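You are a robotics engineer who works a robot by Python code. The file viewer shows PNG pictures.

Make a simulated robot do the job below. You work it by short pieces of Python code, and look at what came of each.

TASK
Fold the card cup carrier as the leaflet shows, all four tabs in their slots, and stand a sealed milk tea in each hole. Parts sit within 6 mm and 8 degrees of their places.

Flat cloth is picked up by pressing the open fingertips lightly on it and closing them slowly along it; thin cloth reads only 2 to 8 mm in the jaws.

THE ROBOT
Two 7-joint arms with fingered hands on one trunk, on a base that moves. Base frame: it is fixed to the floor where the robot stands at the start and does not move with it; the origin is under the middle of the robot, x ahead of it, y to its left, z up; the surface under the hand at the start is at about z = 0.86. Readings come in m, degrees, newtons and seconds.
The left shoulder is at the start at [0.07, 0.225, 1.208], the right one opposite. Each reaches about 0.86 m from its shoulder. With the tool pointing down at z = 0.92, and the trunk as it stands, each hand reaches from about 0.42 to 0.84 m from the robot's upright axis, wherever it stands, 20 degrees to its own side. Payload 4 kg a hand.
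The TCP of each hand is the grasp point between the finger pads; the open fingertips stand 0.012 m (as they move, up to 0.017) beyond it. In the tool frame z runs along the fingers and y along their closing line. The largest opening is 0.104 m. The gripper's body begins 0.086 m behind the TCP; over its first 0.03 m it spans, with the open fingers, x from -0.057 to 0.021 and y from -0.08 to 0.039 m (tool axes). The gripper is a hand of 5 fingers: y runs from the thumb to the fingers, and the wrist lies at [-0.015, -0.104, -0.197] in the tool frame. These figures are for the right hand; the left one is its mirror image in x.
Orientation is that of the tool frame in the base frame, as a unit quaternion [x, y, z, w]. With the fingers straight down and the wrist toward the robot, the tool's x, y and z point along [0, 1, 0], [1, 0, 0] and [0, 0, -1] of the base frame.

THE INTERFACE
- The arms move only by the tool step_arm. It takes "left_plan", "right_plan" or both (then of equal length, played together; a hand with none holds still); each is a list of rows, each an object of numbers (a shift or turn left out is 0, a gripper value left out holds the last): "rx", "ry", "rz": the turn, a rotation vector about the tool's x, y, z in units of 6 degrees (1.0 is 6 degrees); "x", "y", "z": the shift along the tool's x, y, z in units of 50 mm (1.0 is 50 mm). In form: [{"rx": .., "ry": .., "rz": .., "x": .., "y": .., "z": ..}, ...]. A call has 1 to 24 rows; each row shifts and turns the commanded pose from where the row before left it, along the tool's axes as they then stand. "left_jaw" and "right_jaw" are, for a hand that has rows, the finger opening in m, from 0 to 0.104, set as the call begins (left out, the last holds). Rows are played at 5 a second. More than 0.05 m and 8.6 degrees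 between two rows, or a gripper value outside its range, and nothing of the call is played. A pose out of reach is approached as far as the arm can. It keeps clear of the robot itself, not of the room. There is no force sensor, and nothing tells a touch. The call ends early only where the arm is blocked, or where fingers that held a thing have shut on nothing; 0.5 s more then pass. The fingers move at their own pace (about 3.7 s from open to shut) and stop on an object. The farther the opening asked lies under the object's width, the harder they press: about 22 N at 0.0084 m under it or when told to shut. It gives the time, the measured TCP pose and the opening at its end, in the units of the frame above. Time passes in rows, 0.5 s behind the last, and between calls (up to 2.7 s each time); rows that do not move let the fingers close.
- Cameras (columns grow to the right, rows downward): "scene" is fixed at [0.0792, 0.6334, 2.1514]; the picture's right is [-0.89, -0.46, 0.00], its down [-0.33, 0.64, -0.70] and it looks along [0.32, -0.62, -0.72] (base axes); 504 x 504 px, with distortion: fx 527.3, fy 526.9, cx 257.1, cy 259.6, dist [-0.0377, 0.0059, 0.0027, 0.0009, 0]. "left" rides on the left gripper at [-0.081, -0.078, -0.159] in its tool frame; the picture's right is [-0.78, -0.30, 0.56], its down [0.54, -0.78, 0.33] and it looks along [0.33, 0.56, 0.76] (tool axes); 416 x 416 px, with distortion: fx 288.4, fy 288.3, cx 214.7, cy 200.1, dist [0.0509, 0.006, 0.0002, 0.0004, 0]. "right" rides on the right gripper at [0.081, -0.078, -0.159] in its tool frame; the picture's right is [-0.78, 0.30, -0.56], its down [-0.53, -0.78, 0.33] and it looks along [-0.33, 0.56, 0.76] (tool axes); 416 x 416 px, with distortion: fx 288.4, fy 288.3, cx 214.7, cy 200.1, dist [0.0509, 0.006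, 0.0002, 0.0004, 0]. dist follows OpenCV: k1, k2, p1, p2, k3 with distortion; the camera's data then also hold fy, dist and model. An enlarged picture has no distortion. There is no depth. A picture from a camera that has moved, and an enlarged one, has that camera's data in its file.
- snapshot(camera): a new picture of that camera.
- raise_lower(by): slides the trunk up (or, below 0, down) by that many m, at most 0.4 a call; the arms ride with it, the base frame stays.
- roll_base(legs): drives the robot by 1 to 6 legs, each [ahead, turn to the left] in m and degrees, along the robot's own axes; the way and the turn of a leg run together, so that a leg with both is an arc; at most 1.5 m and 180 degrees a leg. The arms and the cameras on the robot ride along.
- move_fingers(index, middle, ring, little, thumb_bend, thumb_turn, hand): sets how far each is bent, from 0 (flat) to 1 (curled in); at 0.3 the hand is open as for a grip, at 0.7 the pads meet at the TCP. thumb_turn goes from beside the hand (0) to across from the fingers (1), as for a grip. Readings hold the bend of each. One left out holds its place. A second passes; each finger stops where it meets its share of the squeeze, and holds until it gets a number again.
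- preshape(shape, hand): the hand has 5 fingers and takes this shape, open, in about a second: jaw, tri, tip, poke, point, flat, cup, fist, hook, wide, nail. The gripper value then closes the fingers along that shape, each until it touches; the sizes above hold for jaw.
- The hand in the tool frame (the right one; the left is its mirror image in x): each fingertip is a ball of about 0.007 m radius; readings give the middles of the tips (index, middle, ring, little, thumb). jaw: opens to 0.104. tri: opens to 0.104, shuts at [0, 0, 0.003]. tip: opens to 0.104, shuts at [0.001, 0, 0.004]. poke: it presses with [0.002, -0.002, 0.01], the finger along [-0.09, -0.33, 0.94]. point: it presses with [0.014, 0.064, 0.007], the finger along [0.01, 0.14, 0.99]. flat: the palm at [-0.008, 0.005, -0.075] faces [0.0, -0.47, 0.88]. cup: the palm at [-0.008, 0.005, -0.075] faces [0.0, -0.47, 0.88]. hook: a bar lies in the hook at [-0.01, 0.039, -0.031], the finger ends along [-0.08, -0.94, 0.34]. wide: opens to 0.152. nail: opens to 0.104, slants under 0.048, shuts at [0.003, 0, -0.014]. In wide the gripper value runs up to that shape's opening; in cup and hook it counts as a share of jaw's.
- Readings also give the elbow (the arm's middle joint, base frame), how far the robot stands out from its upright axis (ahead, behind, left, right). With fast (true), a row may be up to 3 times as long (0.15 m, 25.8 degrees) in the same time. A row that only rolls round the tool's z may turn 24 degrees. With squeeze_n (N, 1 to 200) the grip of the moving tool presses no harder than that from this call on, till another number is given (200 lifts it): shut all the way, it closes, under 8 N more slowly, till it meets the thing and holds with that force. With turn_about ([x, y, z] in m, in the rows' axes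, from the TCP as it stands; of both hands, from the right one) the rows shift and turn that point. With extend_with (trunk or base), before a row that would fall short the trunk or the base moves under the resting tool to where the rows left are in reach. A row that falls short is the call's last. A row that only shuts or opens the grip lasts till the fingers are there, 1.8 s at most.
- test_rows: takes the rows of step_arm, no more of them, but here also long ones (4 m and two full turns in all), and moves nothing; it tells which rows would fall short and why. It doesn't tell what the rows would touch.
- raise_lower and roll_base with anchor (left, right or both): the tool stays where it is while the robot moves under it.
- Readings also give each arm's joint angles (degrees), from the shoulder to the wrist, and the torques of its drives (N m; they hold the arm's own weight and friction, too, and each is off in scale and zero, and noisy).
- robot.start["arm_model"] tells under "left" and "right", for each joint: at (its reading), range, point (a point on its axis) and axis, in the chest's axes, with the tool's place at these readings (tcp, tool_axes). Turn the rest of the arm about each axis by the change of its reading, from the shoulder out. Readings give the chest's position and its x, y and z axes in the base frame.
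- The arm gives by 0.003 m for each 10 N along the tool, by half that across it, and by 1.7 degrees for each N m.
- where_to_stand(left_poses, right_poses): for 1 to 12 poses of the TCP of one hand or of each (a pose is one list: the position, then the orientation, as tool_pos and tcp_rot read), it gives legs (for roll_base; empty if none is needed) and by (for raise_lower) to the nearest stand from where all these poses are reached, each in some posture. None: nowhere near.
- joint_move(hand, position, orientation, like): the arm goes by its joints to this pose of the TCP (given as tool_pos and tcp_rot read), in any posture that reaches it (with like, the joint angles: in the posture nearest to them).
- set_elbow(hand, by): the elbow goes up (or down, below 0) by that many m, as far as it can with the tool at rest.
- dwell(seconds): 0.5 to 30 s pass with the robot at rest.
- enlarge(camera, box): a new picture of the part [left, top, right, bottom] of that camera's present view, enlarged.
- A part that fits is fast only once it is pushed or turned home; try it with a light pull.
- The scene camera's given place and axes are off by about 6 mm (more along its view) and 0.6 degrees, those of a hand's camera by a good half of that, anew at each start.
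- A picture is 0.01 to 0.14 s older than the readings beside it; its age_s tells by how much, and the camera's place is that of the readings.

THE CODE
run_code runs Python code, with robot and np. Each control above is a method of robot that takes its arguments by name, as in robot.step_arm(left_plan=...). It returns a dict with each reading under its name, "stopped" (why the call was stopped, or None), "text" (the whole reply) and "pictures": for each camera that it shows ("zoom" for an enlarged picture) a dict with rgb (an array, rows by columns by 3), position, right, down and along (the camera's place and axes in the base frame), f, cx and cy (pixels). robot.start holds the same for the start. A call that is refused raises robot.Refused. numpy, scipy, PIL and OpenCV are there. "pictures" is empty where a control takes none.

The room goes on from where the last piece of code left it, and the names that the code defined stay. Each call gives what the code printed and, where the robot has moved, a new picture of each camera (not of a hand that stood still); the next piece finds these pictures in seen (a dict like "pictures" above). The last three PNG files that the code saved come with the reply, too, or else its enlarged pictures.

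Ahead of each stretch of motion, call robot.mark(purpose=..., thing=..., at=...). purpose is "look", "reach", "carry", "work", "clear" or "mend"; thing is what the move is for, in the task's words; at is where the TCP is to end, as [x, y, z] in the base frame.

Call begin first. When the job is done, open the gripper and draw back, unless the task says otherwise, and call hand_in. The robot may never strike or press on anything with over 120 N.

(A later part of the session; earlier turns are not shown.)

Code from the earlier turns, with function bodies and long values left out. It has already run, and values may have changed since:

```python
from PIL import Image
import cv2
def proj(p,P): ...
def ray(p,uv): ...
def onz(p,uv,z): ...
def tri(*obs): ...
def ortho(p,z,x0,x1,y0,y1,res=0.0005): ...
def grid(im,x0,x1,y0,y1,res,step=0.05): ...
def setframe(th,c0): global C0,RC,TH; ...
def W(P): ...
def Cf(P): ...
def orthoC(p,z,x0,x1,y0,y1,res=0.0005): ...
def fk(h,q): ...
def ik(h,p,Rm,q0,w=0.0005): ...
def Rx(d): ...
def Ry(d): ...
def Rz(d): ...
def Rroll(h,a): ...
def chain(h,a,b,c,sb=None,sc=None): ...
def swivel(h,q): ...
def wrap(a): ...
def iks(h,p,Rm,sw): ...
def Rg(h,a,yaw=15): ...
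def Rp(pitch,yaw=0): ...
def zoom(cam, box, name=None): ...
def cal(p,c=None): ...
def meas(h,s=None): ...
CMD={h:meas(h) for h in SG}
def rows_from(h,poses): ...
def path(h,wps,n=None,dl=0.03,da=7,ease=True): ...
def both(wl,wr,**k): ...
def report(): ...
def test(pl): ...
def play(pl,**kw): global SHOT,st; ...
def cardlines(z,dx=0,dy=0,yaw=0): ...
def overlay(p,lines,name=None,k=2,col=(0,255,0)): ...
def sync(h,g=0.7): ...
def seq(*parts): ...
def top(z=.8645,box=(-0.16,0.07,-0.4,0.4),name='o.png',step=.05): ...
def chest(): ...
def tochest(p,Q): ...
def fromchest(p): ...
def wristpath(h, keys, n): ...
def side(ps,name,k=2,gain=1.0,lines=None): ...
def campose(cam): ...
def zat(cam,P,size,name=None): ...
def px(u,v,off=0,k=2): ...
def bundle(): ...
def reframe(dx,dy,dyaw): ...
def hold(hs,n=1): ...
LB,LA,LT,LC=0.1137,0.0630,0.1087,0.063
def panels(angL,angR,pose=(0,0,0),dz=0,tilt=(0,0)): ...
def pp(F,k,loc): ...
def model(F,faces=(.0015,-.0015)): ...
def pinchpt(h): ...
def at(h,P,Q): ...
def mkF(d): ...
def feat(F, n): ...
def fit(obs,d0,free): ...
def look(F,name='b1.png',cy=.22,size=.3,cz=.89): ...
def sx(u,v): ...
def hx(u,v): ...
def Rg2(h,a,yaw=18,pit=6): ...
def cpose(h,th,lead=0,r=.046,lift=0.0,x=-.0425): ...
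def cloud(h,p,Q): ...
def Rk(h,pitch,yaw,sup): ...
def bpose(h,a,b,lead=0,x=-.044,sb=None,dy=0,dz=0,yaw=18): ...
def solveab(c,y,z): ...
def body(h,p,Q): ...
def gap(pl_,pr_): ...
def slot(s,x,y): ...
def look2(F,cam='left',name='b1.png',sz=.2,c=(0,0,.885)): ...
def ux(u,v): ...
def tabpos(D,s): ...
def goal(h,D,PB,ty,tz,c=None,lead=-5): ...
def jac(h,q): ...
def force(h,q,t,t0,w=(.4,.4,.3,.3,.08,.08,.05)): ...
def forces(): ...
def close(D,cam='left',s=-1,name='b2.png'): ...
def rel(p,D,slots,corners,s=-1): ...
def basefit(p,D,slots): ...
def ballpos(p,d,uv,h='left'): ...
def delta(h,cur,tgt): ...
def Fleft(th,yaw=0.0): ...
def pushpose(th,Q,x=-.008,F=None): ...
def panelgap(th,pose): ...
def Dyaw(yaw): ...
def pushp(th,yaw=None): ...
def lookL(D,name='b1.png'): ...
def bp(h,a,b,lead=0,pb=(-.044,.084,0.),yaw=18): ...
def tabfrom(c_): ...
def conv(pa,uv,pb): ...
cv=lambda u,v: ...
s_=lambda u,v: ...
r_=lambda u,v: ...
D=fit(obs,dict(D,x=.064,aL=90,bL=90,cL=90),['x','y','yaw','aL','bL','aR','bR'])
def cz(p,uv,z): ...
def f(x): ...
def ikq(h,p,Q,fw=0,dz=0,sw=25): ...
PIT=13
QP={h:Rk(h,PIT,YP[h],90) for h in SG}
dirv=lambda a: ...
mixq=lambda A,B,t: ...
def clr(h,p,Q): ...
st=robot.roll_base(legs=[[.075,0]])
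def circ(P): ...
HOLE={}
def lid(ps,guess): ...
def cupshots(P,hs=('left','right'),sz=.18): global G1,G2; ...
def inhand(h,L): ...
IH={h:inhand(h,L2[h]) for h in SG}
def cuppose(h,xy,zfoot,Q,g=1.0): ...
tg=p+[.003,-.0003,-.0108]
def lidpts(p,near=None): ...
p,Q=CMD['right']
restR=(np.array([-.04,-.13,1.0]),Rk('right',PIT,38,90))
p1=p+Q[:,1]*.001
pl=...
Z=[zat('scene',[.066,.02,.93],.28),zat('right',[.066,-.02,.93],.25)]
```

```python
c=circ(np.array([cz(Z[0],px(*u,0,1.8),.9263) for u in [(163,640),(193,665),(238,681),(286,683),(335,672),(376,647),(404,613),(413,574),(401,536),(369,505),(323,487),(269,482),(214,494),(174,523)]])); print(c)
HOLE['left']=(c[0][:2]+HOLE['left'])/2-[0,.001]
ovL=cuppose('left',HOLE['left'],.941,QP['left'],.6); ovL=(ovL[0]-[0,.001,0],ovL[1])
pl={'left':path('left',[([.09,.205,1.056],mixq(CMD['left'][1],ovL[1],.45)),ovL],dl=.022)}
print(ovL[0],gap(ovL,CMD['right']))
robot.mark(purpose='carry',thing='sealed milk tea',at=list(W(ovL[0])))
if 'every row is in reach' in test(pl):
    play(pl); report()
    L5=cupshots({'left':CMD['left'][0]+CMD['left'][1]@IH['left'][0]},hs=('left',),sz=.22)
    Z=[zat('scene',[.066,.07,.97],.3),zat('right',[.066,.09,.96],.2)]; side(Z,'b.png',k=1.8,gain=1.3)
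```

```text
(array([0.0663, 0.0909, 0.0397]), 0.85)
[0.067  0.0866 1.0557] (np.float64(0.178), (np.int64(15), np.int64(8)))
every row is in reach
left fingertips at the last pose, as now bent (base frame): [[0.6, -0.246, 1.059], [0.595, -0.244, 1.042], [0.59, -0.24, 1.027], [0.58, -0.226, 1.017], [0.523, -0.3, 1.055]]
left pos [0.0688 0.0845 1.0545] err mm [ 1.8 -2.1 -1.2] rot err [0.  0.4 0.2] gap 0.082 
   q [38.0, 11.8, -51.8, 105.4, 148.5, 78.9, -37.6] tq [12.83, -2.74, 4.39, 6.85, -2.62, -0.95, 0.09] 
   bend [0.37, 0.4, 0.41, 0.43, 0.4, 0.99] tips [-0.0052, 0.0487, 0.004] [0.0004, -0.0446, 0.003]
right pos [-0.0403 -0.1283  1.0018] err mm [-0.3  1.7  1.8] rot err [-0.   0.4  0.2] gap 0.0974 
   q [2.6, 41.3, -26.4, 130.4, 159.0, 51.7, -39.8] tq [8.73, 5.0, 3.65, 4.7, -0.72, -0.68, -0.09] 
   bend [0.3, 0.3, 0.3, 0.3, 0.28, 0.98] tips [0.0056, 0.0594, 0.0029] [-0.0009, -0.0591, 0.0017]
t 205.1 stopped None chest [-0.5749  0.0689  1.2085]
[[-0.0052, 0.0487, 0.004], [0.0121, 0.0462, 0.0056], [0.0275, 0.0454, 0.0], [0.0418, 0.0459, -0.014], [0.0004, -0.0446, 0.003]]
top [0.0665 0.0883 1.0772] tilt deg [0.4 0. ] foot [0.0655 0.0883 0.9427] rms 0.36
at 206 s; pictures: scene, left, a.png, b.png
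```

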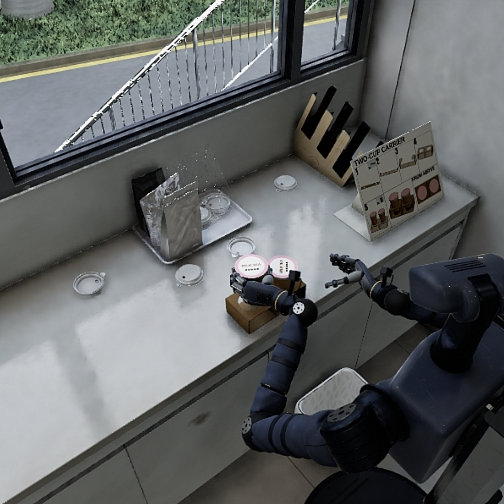

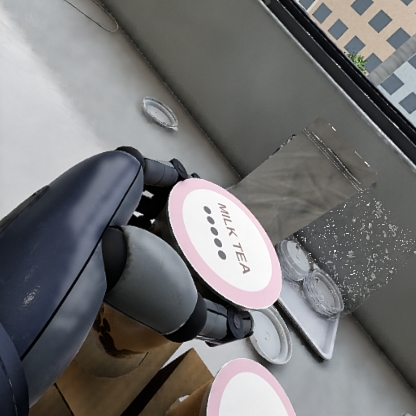

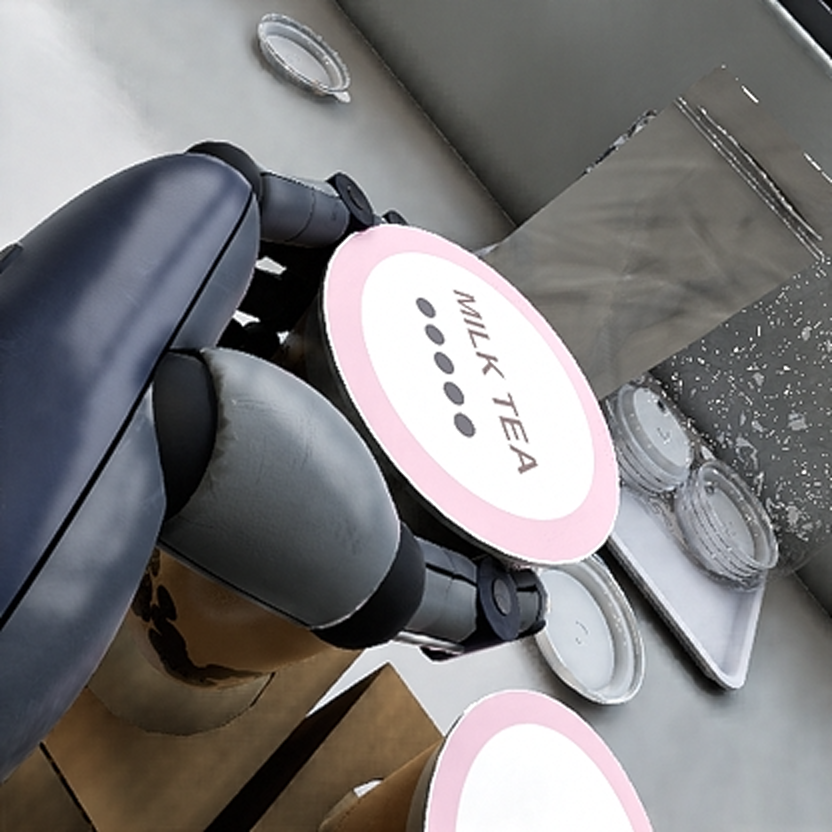

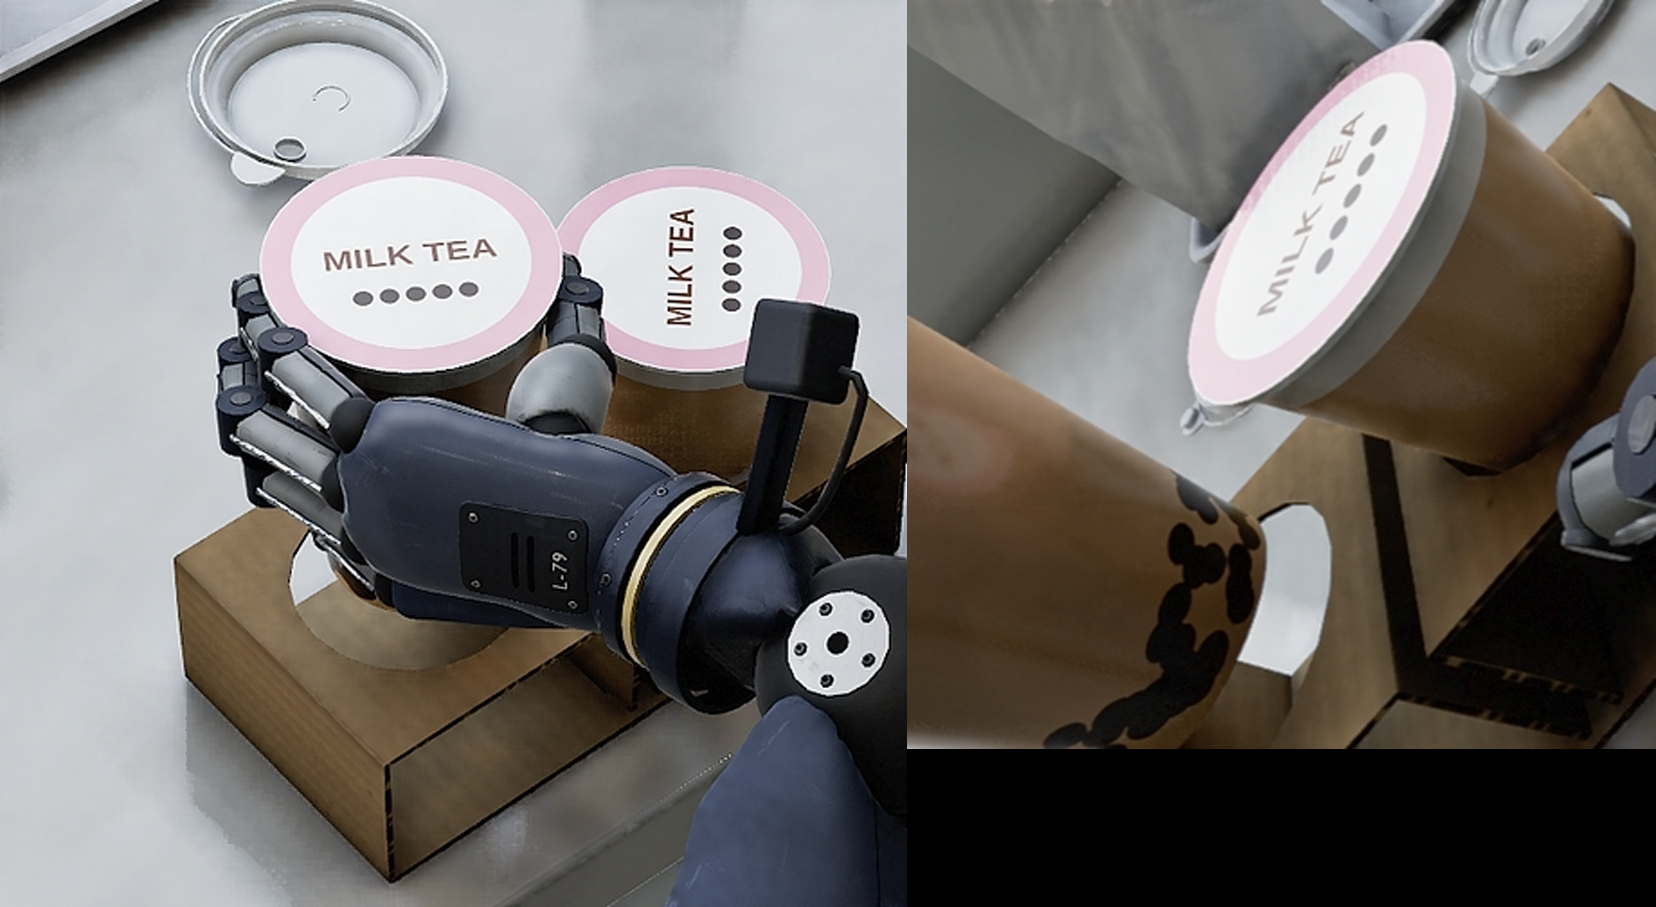

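```python
p,Q=CMD['left']; tg=p+[.0018,.0005,-.071]
robot.mark(purpose='carry',thing='sealed milk tea',at=list(W(tg-[0,0,.01])))
play({'left':path('left',[(tg,Q)],n=8)}); report()
TL0=np.array(st['left_joint torques'])
L5=cupshots({'left':CMD['left'][0]+Q@IH['left'][0]},hs=('left',),sz=.22)
Z=[zat('scene',[.066,.07,.94],.25),zat('right',[.066,.09,.93],.16)]; side(Z,'b.png',k=1.8,gain=1.5)
```

```text
left pos [0.0698 0.0868 0.9827] err mm [ 1.  -0.3 -2. ] rot err [0.  0.4 0.2] gap 0.082 
   q [32.9, 13.3, -54.7, 99.1, 142.3, 72.1, -28.7] tq [12.67, -3.92, 4.45, 7.11, -2.85, -0.68, 0.12] 
   bend [0.37, 0.4, 0.41, 0.43, 0.4, 0.99] tips [-0.0052, 0.0487, 0.004] [-0.0003, -0.0453, 0.0031]
right pos [-0.0403 -0.1283  1.0019] err mm [-0.3  1.7  1.9] rot err [-0.   0.4  0.2] gap 0.0974 
   q [2.6, 41.3, -26.4, 130.4, 159.1, 51.8, -39.9] tq [8.67, 5.08, 3.65, 4.52, -0.74, -0.69, -0.11] 
   bend [0.3, 0.3, 0.3, 0.3, 0.28, 0.98] tips [0.0056, 0.0594, 0.0029] [-0.0009, -0.0591, 0.0017]
t 208.4 stopped None chest [-0.5749  0.0688  1.2081]
[[-0.0052, 0.0487, 0.004], [0.0121, 0.0462, 0.0056], [0.0275, 0.0454, 0.0], [0.0418, 0.0459, -0.014], [-0.0003, -0.0453, 0.0031]]
top [0.0688 0.0902 1.0052] tilt deg [ 0.5 -0.3] foot [0.0676 0.0909 0.8707] rms 0.24
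at 210 s; pictures: scene, left, a.png, b.png
```

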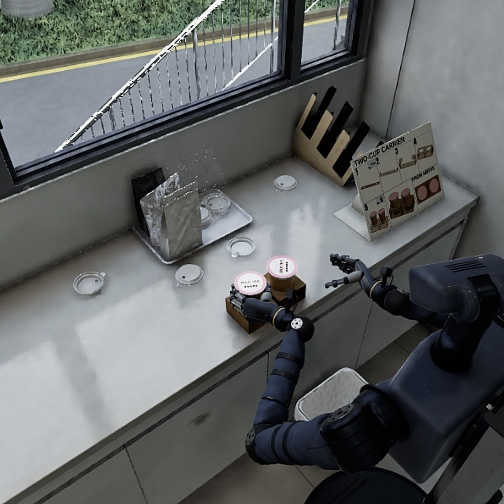

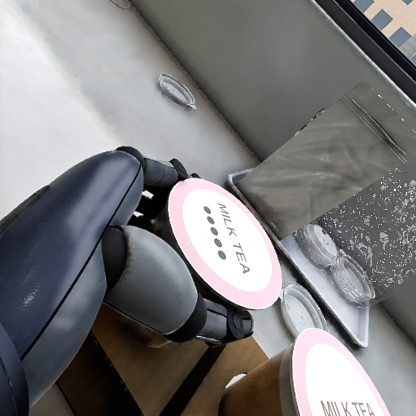

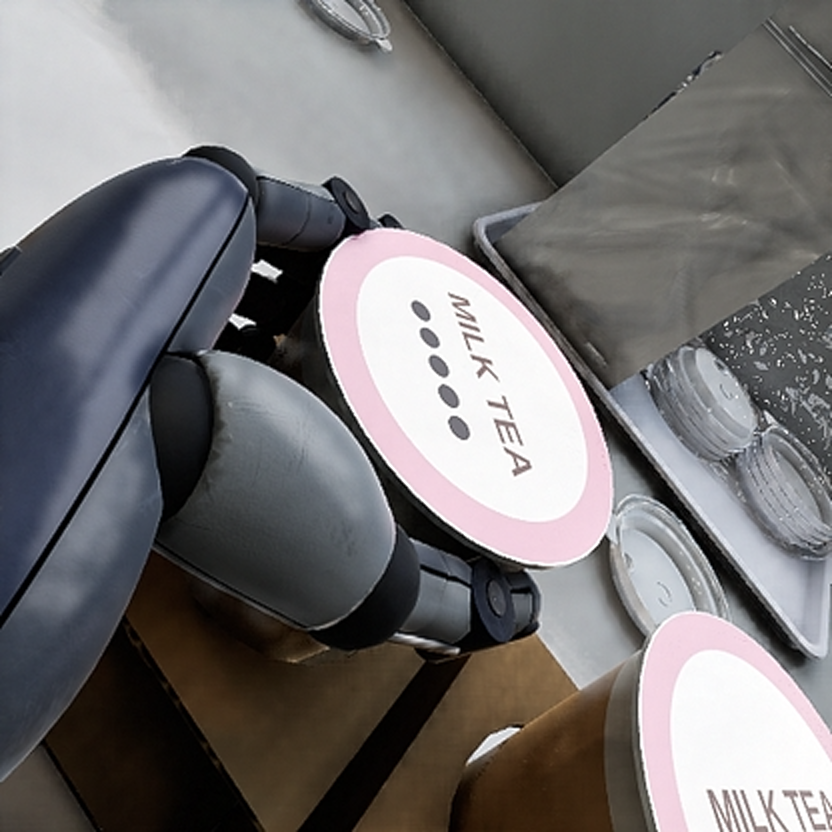

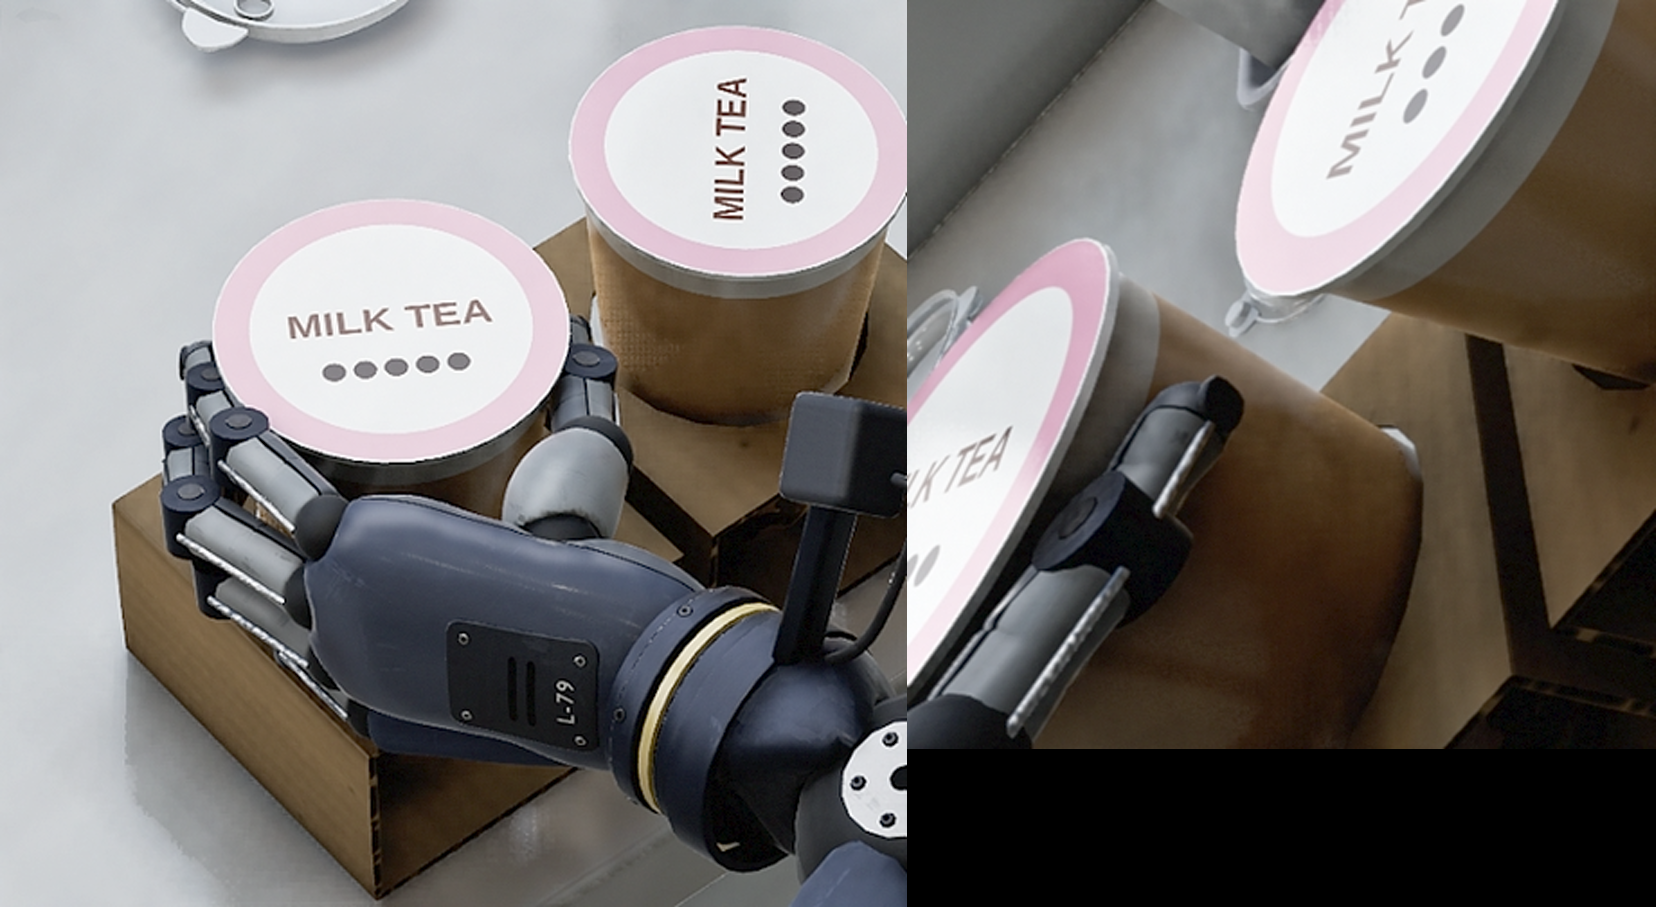

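```python
p,Q=CMD['left']; tg=p+[-.002,-.0014,-.0103]
robot.mark(purpose='carry',thing='sealed milk tea',at=list(W(tg)))
play({'left':path('left',[(p+[-.0018,-.0013,-.0035],Q),(tg,Q)],n=5)}); report(); forces()
L5=cupshots({'left':CMD['left'][0]+Q@IH['left'][0]},hs=('left',),sz=.22)
Z=[zat('scene',[.066,.07,.94],.25),zat('right',[.066,.09,.93],.16)]; side(Z,'b.png',k=1.8,gain=1.5)
```

```text
left pos [0.0667 0.0861 0.9763] err mm [-0.1  0.4  1.9] rot err [0.3 0.1 0.3] gap 0.0808 
   q [32.1, 13.2, -55.1, 98.4, 141.1, 71.5, -27.6] tq [9.98, -1.7, 2.98, 5.21, -0.82, -0.3, -0.01] 
   bend [0.37, 0.4, 0.41, 0.43, 0.4, 0.98] tips [-0.0063, 0.0492, 0.0044] [-0.001, -0.0446, 0.0046]
right pos [-0.0422 -0.1288  1.0015] err mm [-2.2  1.2  1.5] rot err [0.1 0.3 0.1] gap 0.0974 
   q [2.6, 41.3, -26.4, 130.4, 159.1, 51.8, -39.9] tq [8.66, 4.94, 3.56, 4.58, -0.7, -0.67, -0.14] 
   bend [0.3, 0.3, 0.3, 0.3, 0.28, 0.98] tips [0.0056, 0.0594, 0.0029] [-0.0009, -0.0591, 0.0017]
t 211.4 stopped None chest [-0.576   0.0686  1.21  ]
F on left [-2.8  1.6  8.4] F on right [14.6  5.6  5.4]
[[-0.0063, 0.0492, 0.0044], [0.0111, 0.0459, 0.0034], [0.029, 0.0442, 0.0005], [0.0418, 0.0459, -0.014], [-0.001, -0.0446, 0.0046]]
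top [0.0658 0.0891 0.998 ] tilt deg [-0.5  0.1] foot [0.067  0.089  0.8635] rms 0.57
at 213 s; pictures: scene, left, a.png, b.png
```

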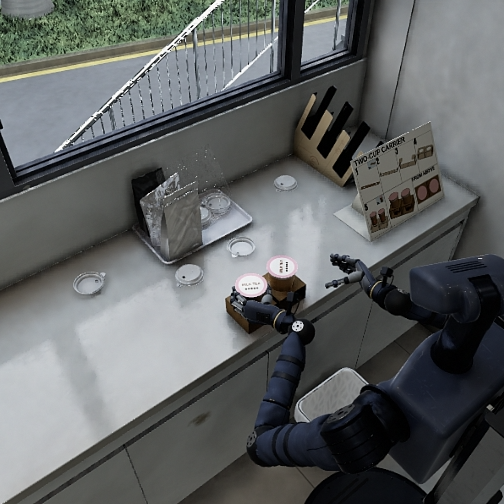

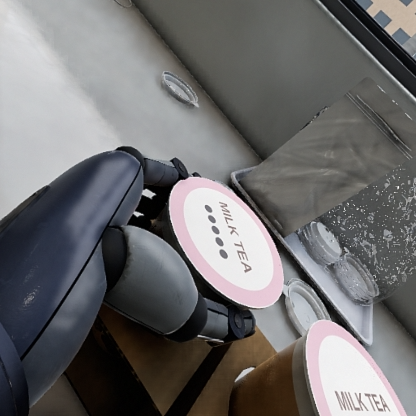

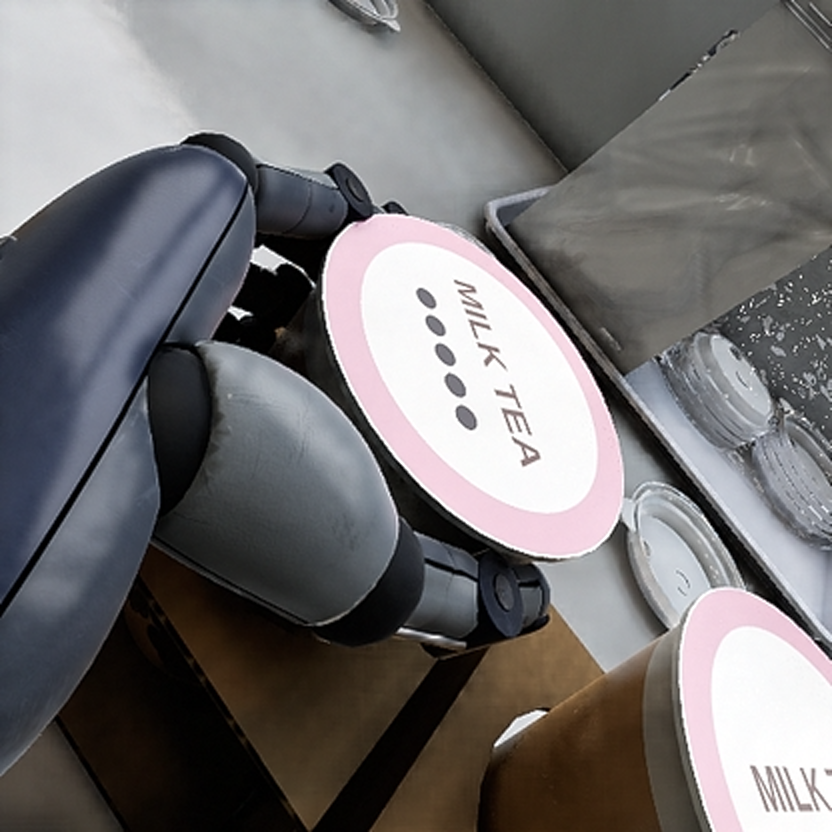

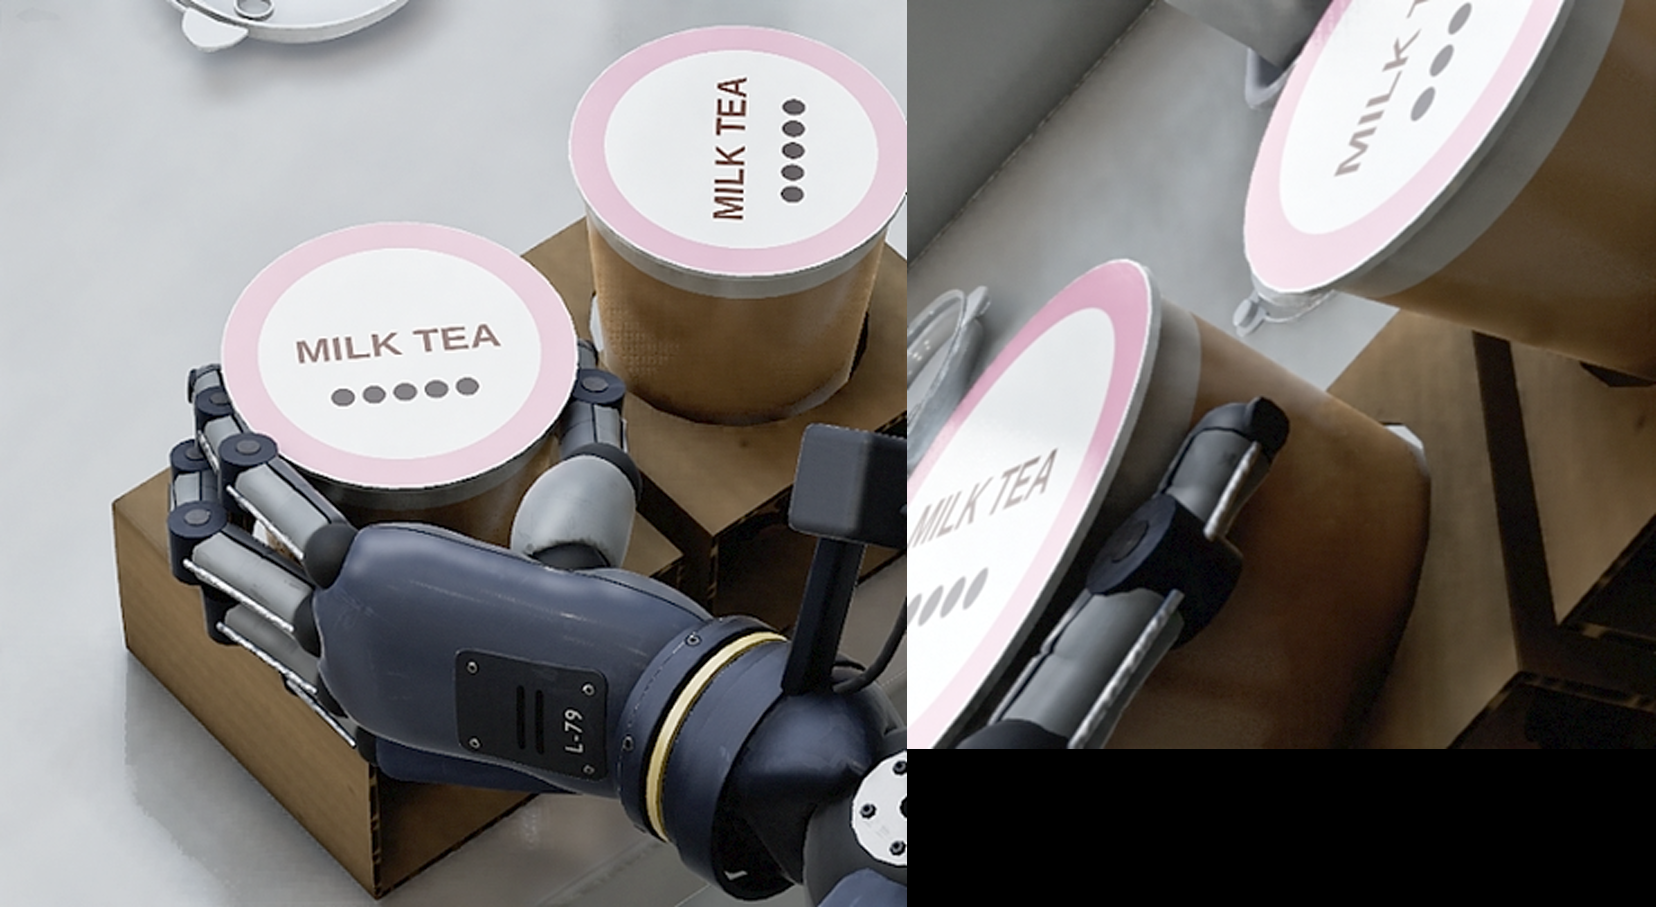

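```python
p,Q=CMD['left']; restL=(np.array([-.045,.20,1.0]),Rk('left',PIT,-38,90))
robot.mark(purpose='clear',thing='sealed milk tea',at=list(W(restL[0])))
p1=p+Q[:,1]*.001+[0,0,.001]
pl=seq(lambda:{'left':[(p1,Q)]*5},lambda:{'left':path('left',[(p1-.03*dirv(-30)+[0,0,.002],Q),(p1-.065*dirv(-30)+[0,0,.006],Q),restL],dl=.02)})
if 'every row is in reach' in test(pl):
    play(pl,left_jaw=.104); report()
    Z=[zat('scene',[.066,.028,.93],.29),zat('left',[.066,.07,.93],.25),zat('right',[.066,-.02,.93],.25)]
    side(Z[:1],'a.png',k=2.4,gain=1.5); side(Z[1:],'b.png',k=2,gain=1.5)
    LL=lid(Z[:2],[.066,.089,.998]); LR=lid([Z[0],Z[2]],[.066,-.031,.998])
    Z2=[zat('scene',[.02,.03,.872],.07),zat('left',[.015,.028,.875],.06)]; side(Z2,'c.png',k=1.8,gain=2.2)
```

```text
every row is in reach
left fingertips at the last pose, as now bent (base frame): [[0.545, -0.104, 1.006], [0.541, -0.101, 0.988], [0.537, -0.096, 0.973], [0.528, -0.08, 0.962], [0.462, -0.147, 1.0]]
left pos [-0.0442  0.2002  1.0035] err mm [0.8 0.2 3.5] rot err [ 0.1 -0.1  0.1] gap 0.0946 
   q [18.5, 43.8, -50.2, 131.1, 149.8, 67.9, -26.5] tq [6.53, 6.7, 3.93, 4.67, -1.49, -0.39, 0.0] 
   bend [0.32, 0.3, 0.3, 0.3, 0.35, 0.97] tips [-0.0059, 0.0579, 0.0018] [-0.0003, -0.0593, 0.0009]
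right pos [-0.042  -0.1288  1.0013] err mm [-2.   1.2  1.3] rot err [-0.   0.4  0.2] gap 0.0974 
   q [2.5, 41.3, -26.4, 130.3, 159.0, 51.7, -39.8] tq [8.87, 4.65, 3.56, 4.55, -0.68, -0.56, -0.14] 
   bend [0.3, 0.3, 0.3, 0.3, 0.28, 0.98] tips [0.0056, 0.0594, 0.0029] [-0.0009, -0.0591, 0.0017]
t 216.4 stopped None chest [-0.5755  0.0685  1.2105]
top [0.0659 0.0889 0.9963] tilt deg [-0.7  0. ] foot [0.0675 0.0888 0.8618] rms 0.34
top [ 0.0663 -0.0303  0.9962] tilt deg [ 0.  -0.7] foot [ 0.0663 -0.0287  0.8617] rms 0.66
at 219 s; pictures: scene, left, a.png, b.png, c.png
```

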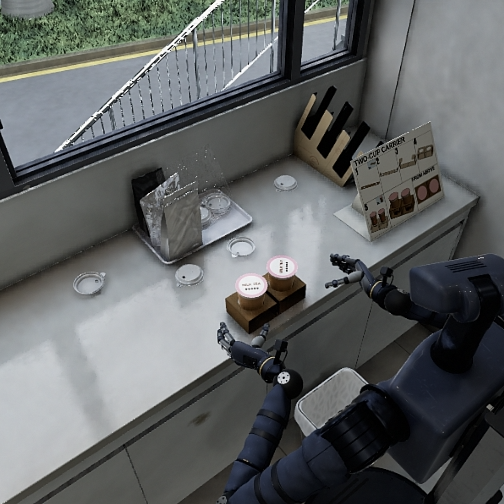

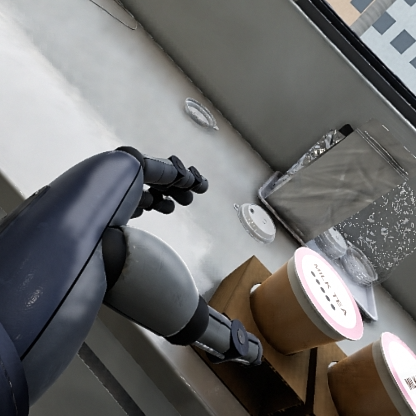

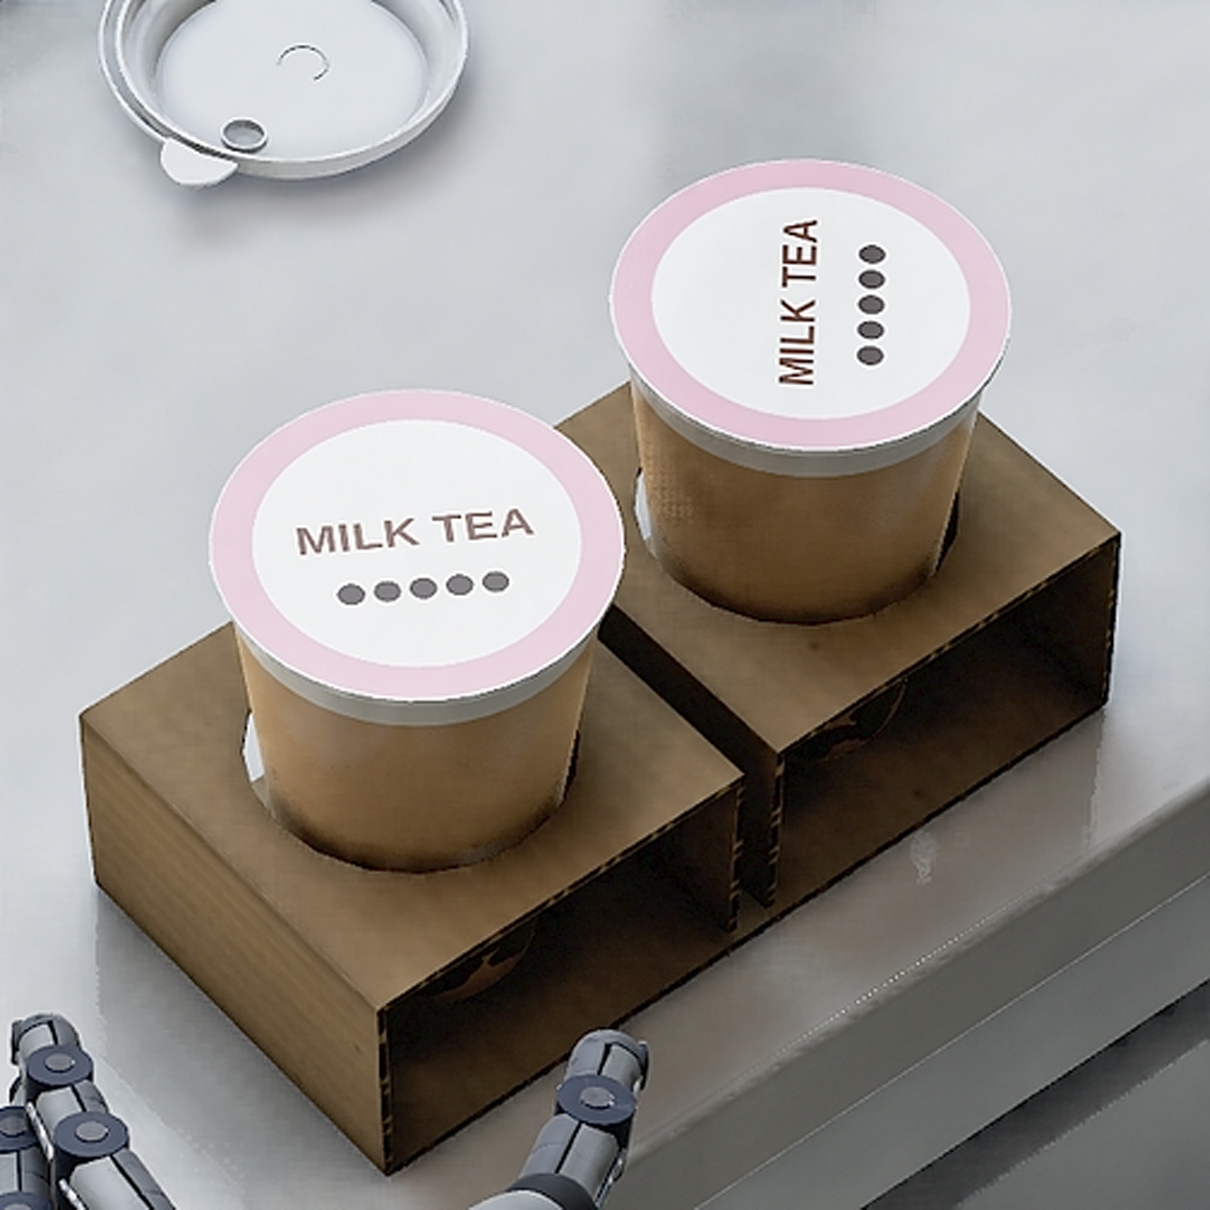

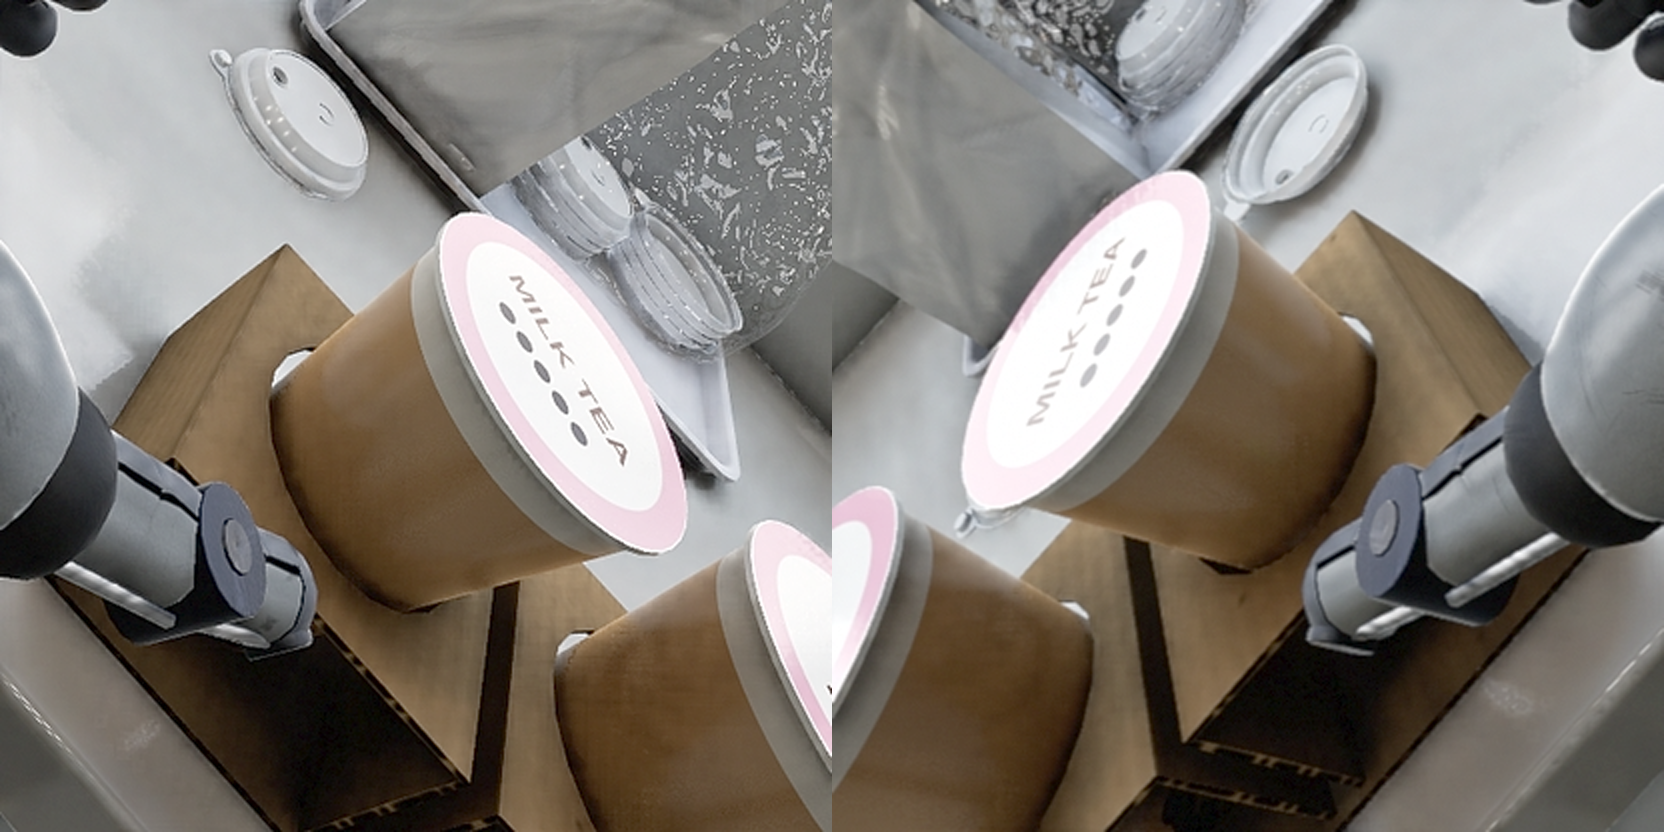

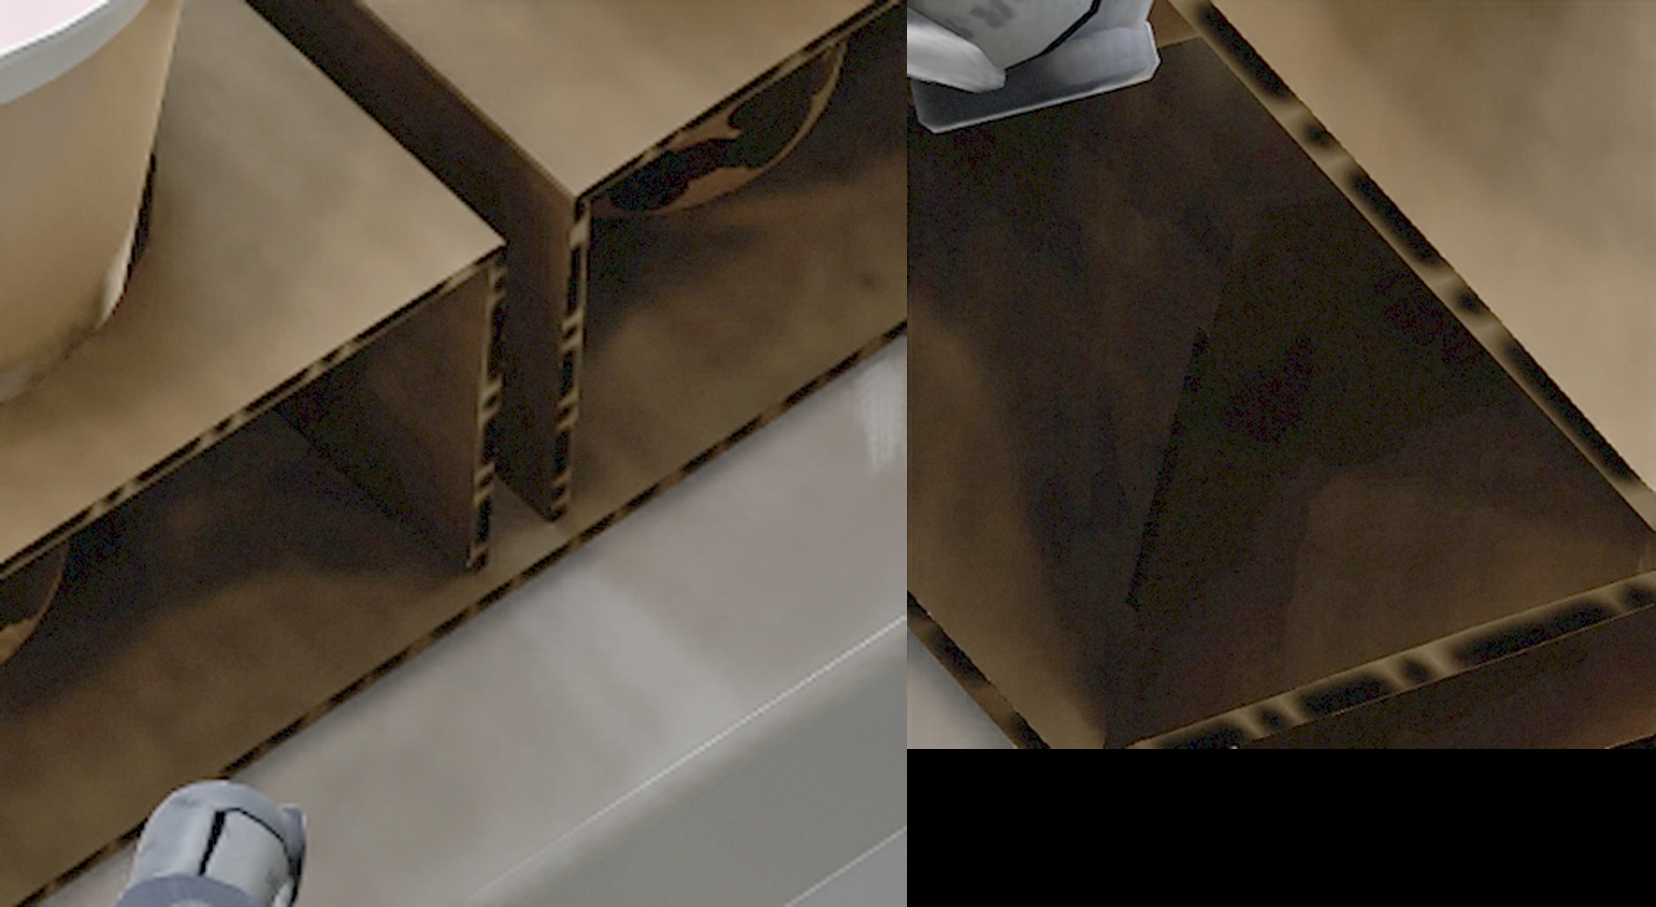

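```python
s_=lambda u,v: px(u,v,0,2.4); t_=lambda u,v: px(u,v,0,1.8)
obs=[(Z[0],'LAFo',s_(79,712)),(Z[0],'LANo',s_(378,1006)),(Z[0],'L0No',s_(387,1175)),(Z[0],'L0Fo',s_(94,883)),(Z[0],'LBNo',s_(743,774)),(Z[0],'RBNo',s_(776,751)),(Z[0],'RANo',s_(1122,531)),(Z[0],'R0No',s_(1110,702)),(Z[0],'LCNi',conv(Z2[0],t_(468,571),Z[0])),(Z[0],'RCNo',conv(Z2[0],t_(551,522),Z[0])),(Z[1],'LAFo',hx(287,243)),(Z[1],'LBNo',hx(472,781)),(Z[2],'RAFo',hx(1353,210)),(Z[2],'RBNo',hx(1181,742))]
D=fit(obs,D,['x','y','yaw','dz','aL','bL','cL','aR','bR','cR'])
F=mkF(D)
for s,L in ((1,LL),(-1,LR)):
    print('cup - hole mm',((L[0]-.07*L[1]-pp(F,(s,'B'),[0,LT/2,0]))[:2]*1000).round(1),'cup - ideal place mm',((L[0]-.07*L[1]-pp(F,(s,'0'),[0,LB-LT/2,0]))[:2]*1000).round(1))
now=robot.snapshot(camera='scene')['pictures']['scene']['rgb']
Image.fromarray(cv2.resize(np.hstack([robot.start['pictures']['scene']['rgb'],now]),None,fx=1.6,fy=1.6,interpolation=cv2.INTER_CUBIC)).save('a.png')
```

```text
{'aL': 87.2, 'bL': 93.0, 'cL': 87.0, 'aR': 92.1, 'bR': 87.8, 'cR': 93.9, 'x': 0.0668, 'y': 0.027, 'yaw': 0.2, 'dz': -0.0013, 'tx': 0.0, 'ty': 0.0}
res [-1.   0.5 -1.6  1.6 -0.5  0.3  1.  -0.5  1.8 -0.9 -1.6  1.4 -0.3 -0.1 -0.7  0.   0.8  1.  -0.1 -0.   0.2 -0.9  0.5  1.7  0.4 -2.5 -0.7 -1. ]
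cup - hole mm [ 0.2 -0.6] cup - ideal place mm [0.2 2.5]
cup - hole mm [-0.8  0.5] cup - ideal place mm [-0.8  2.9]
at 221 s; pictures: a.png
```

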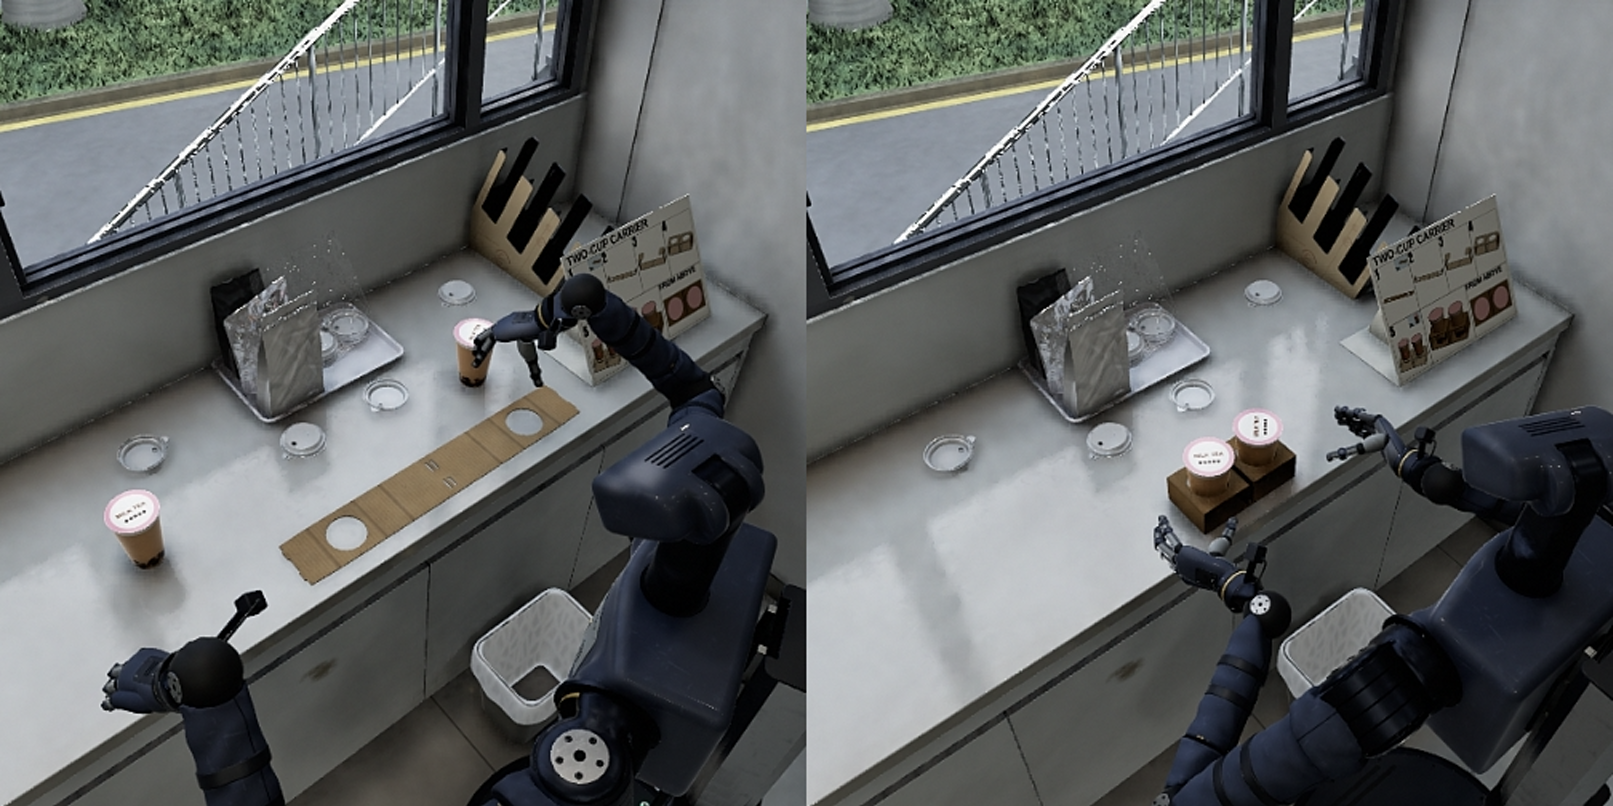

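Request:
hand_in()

```text
Handed in.
```

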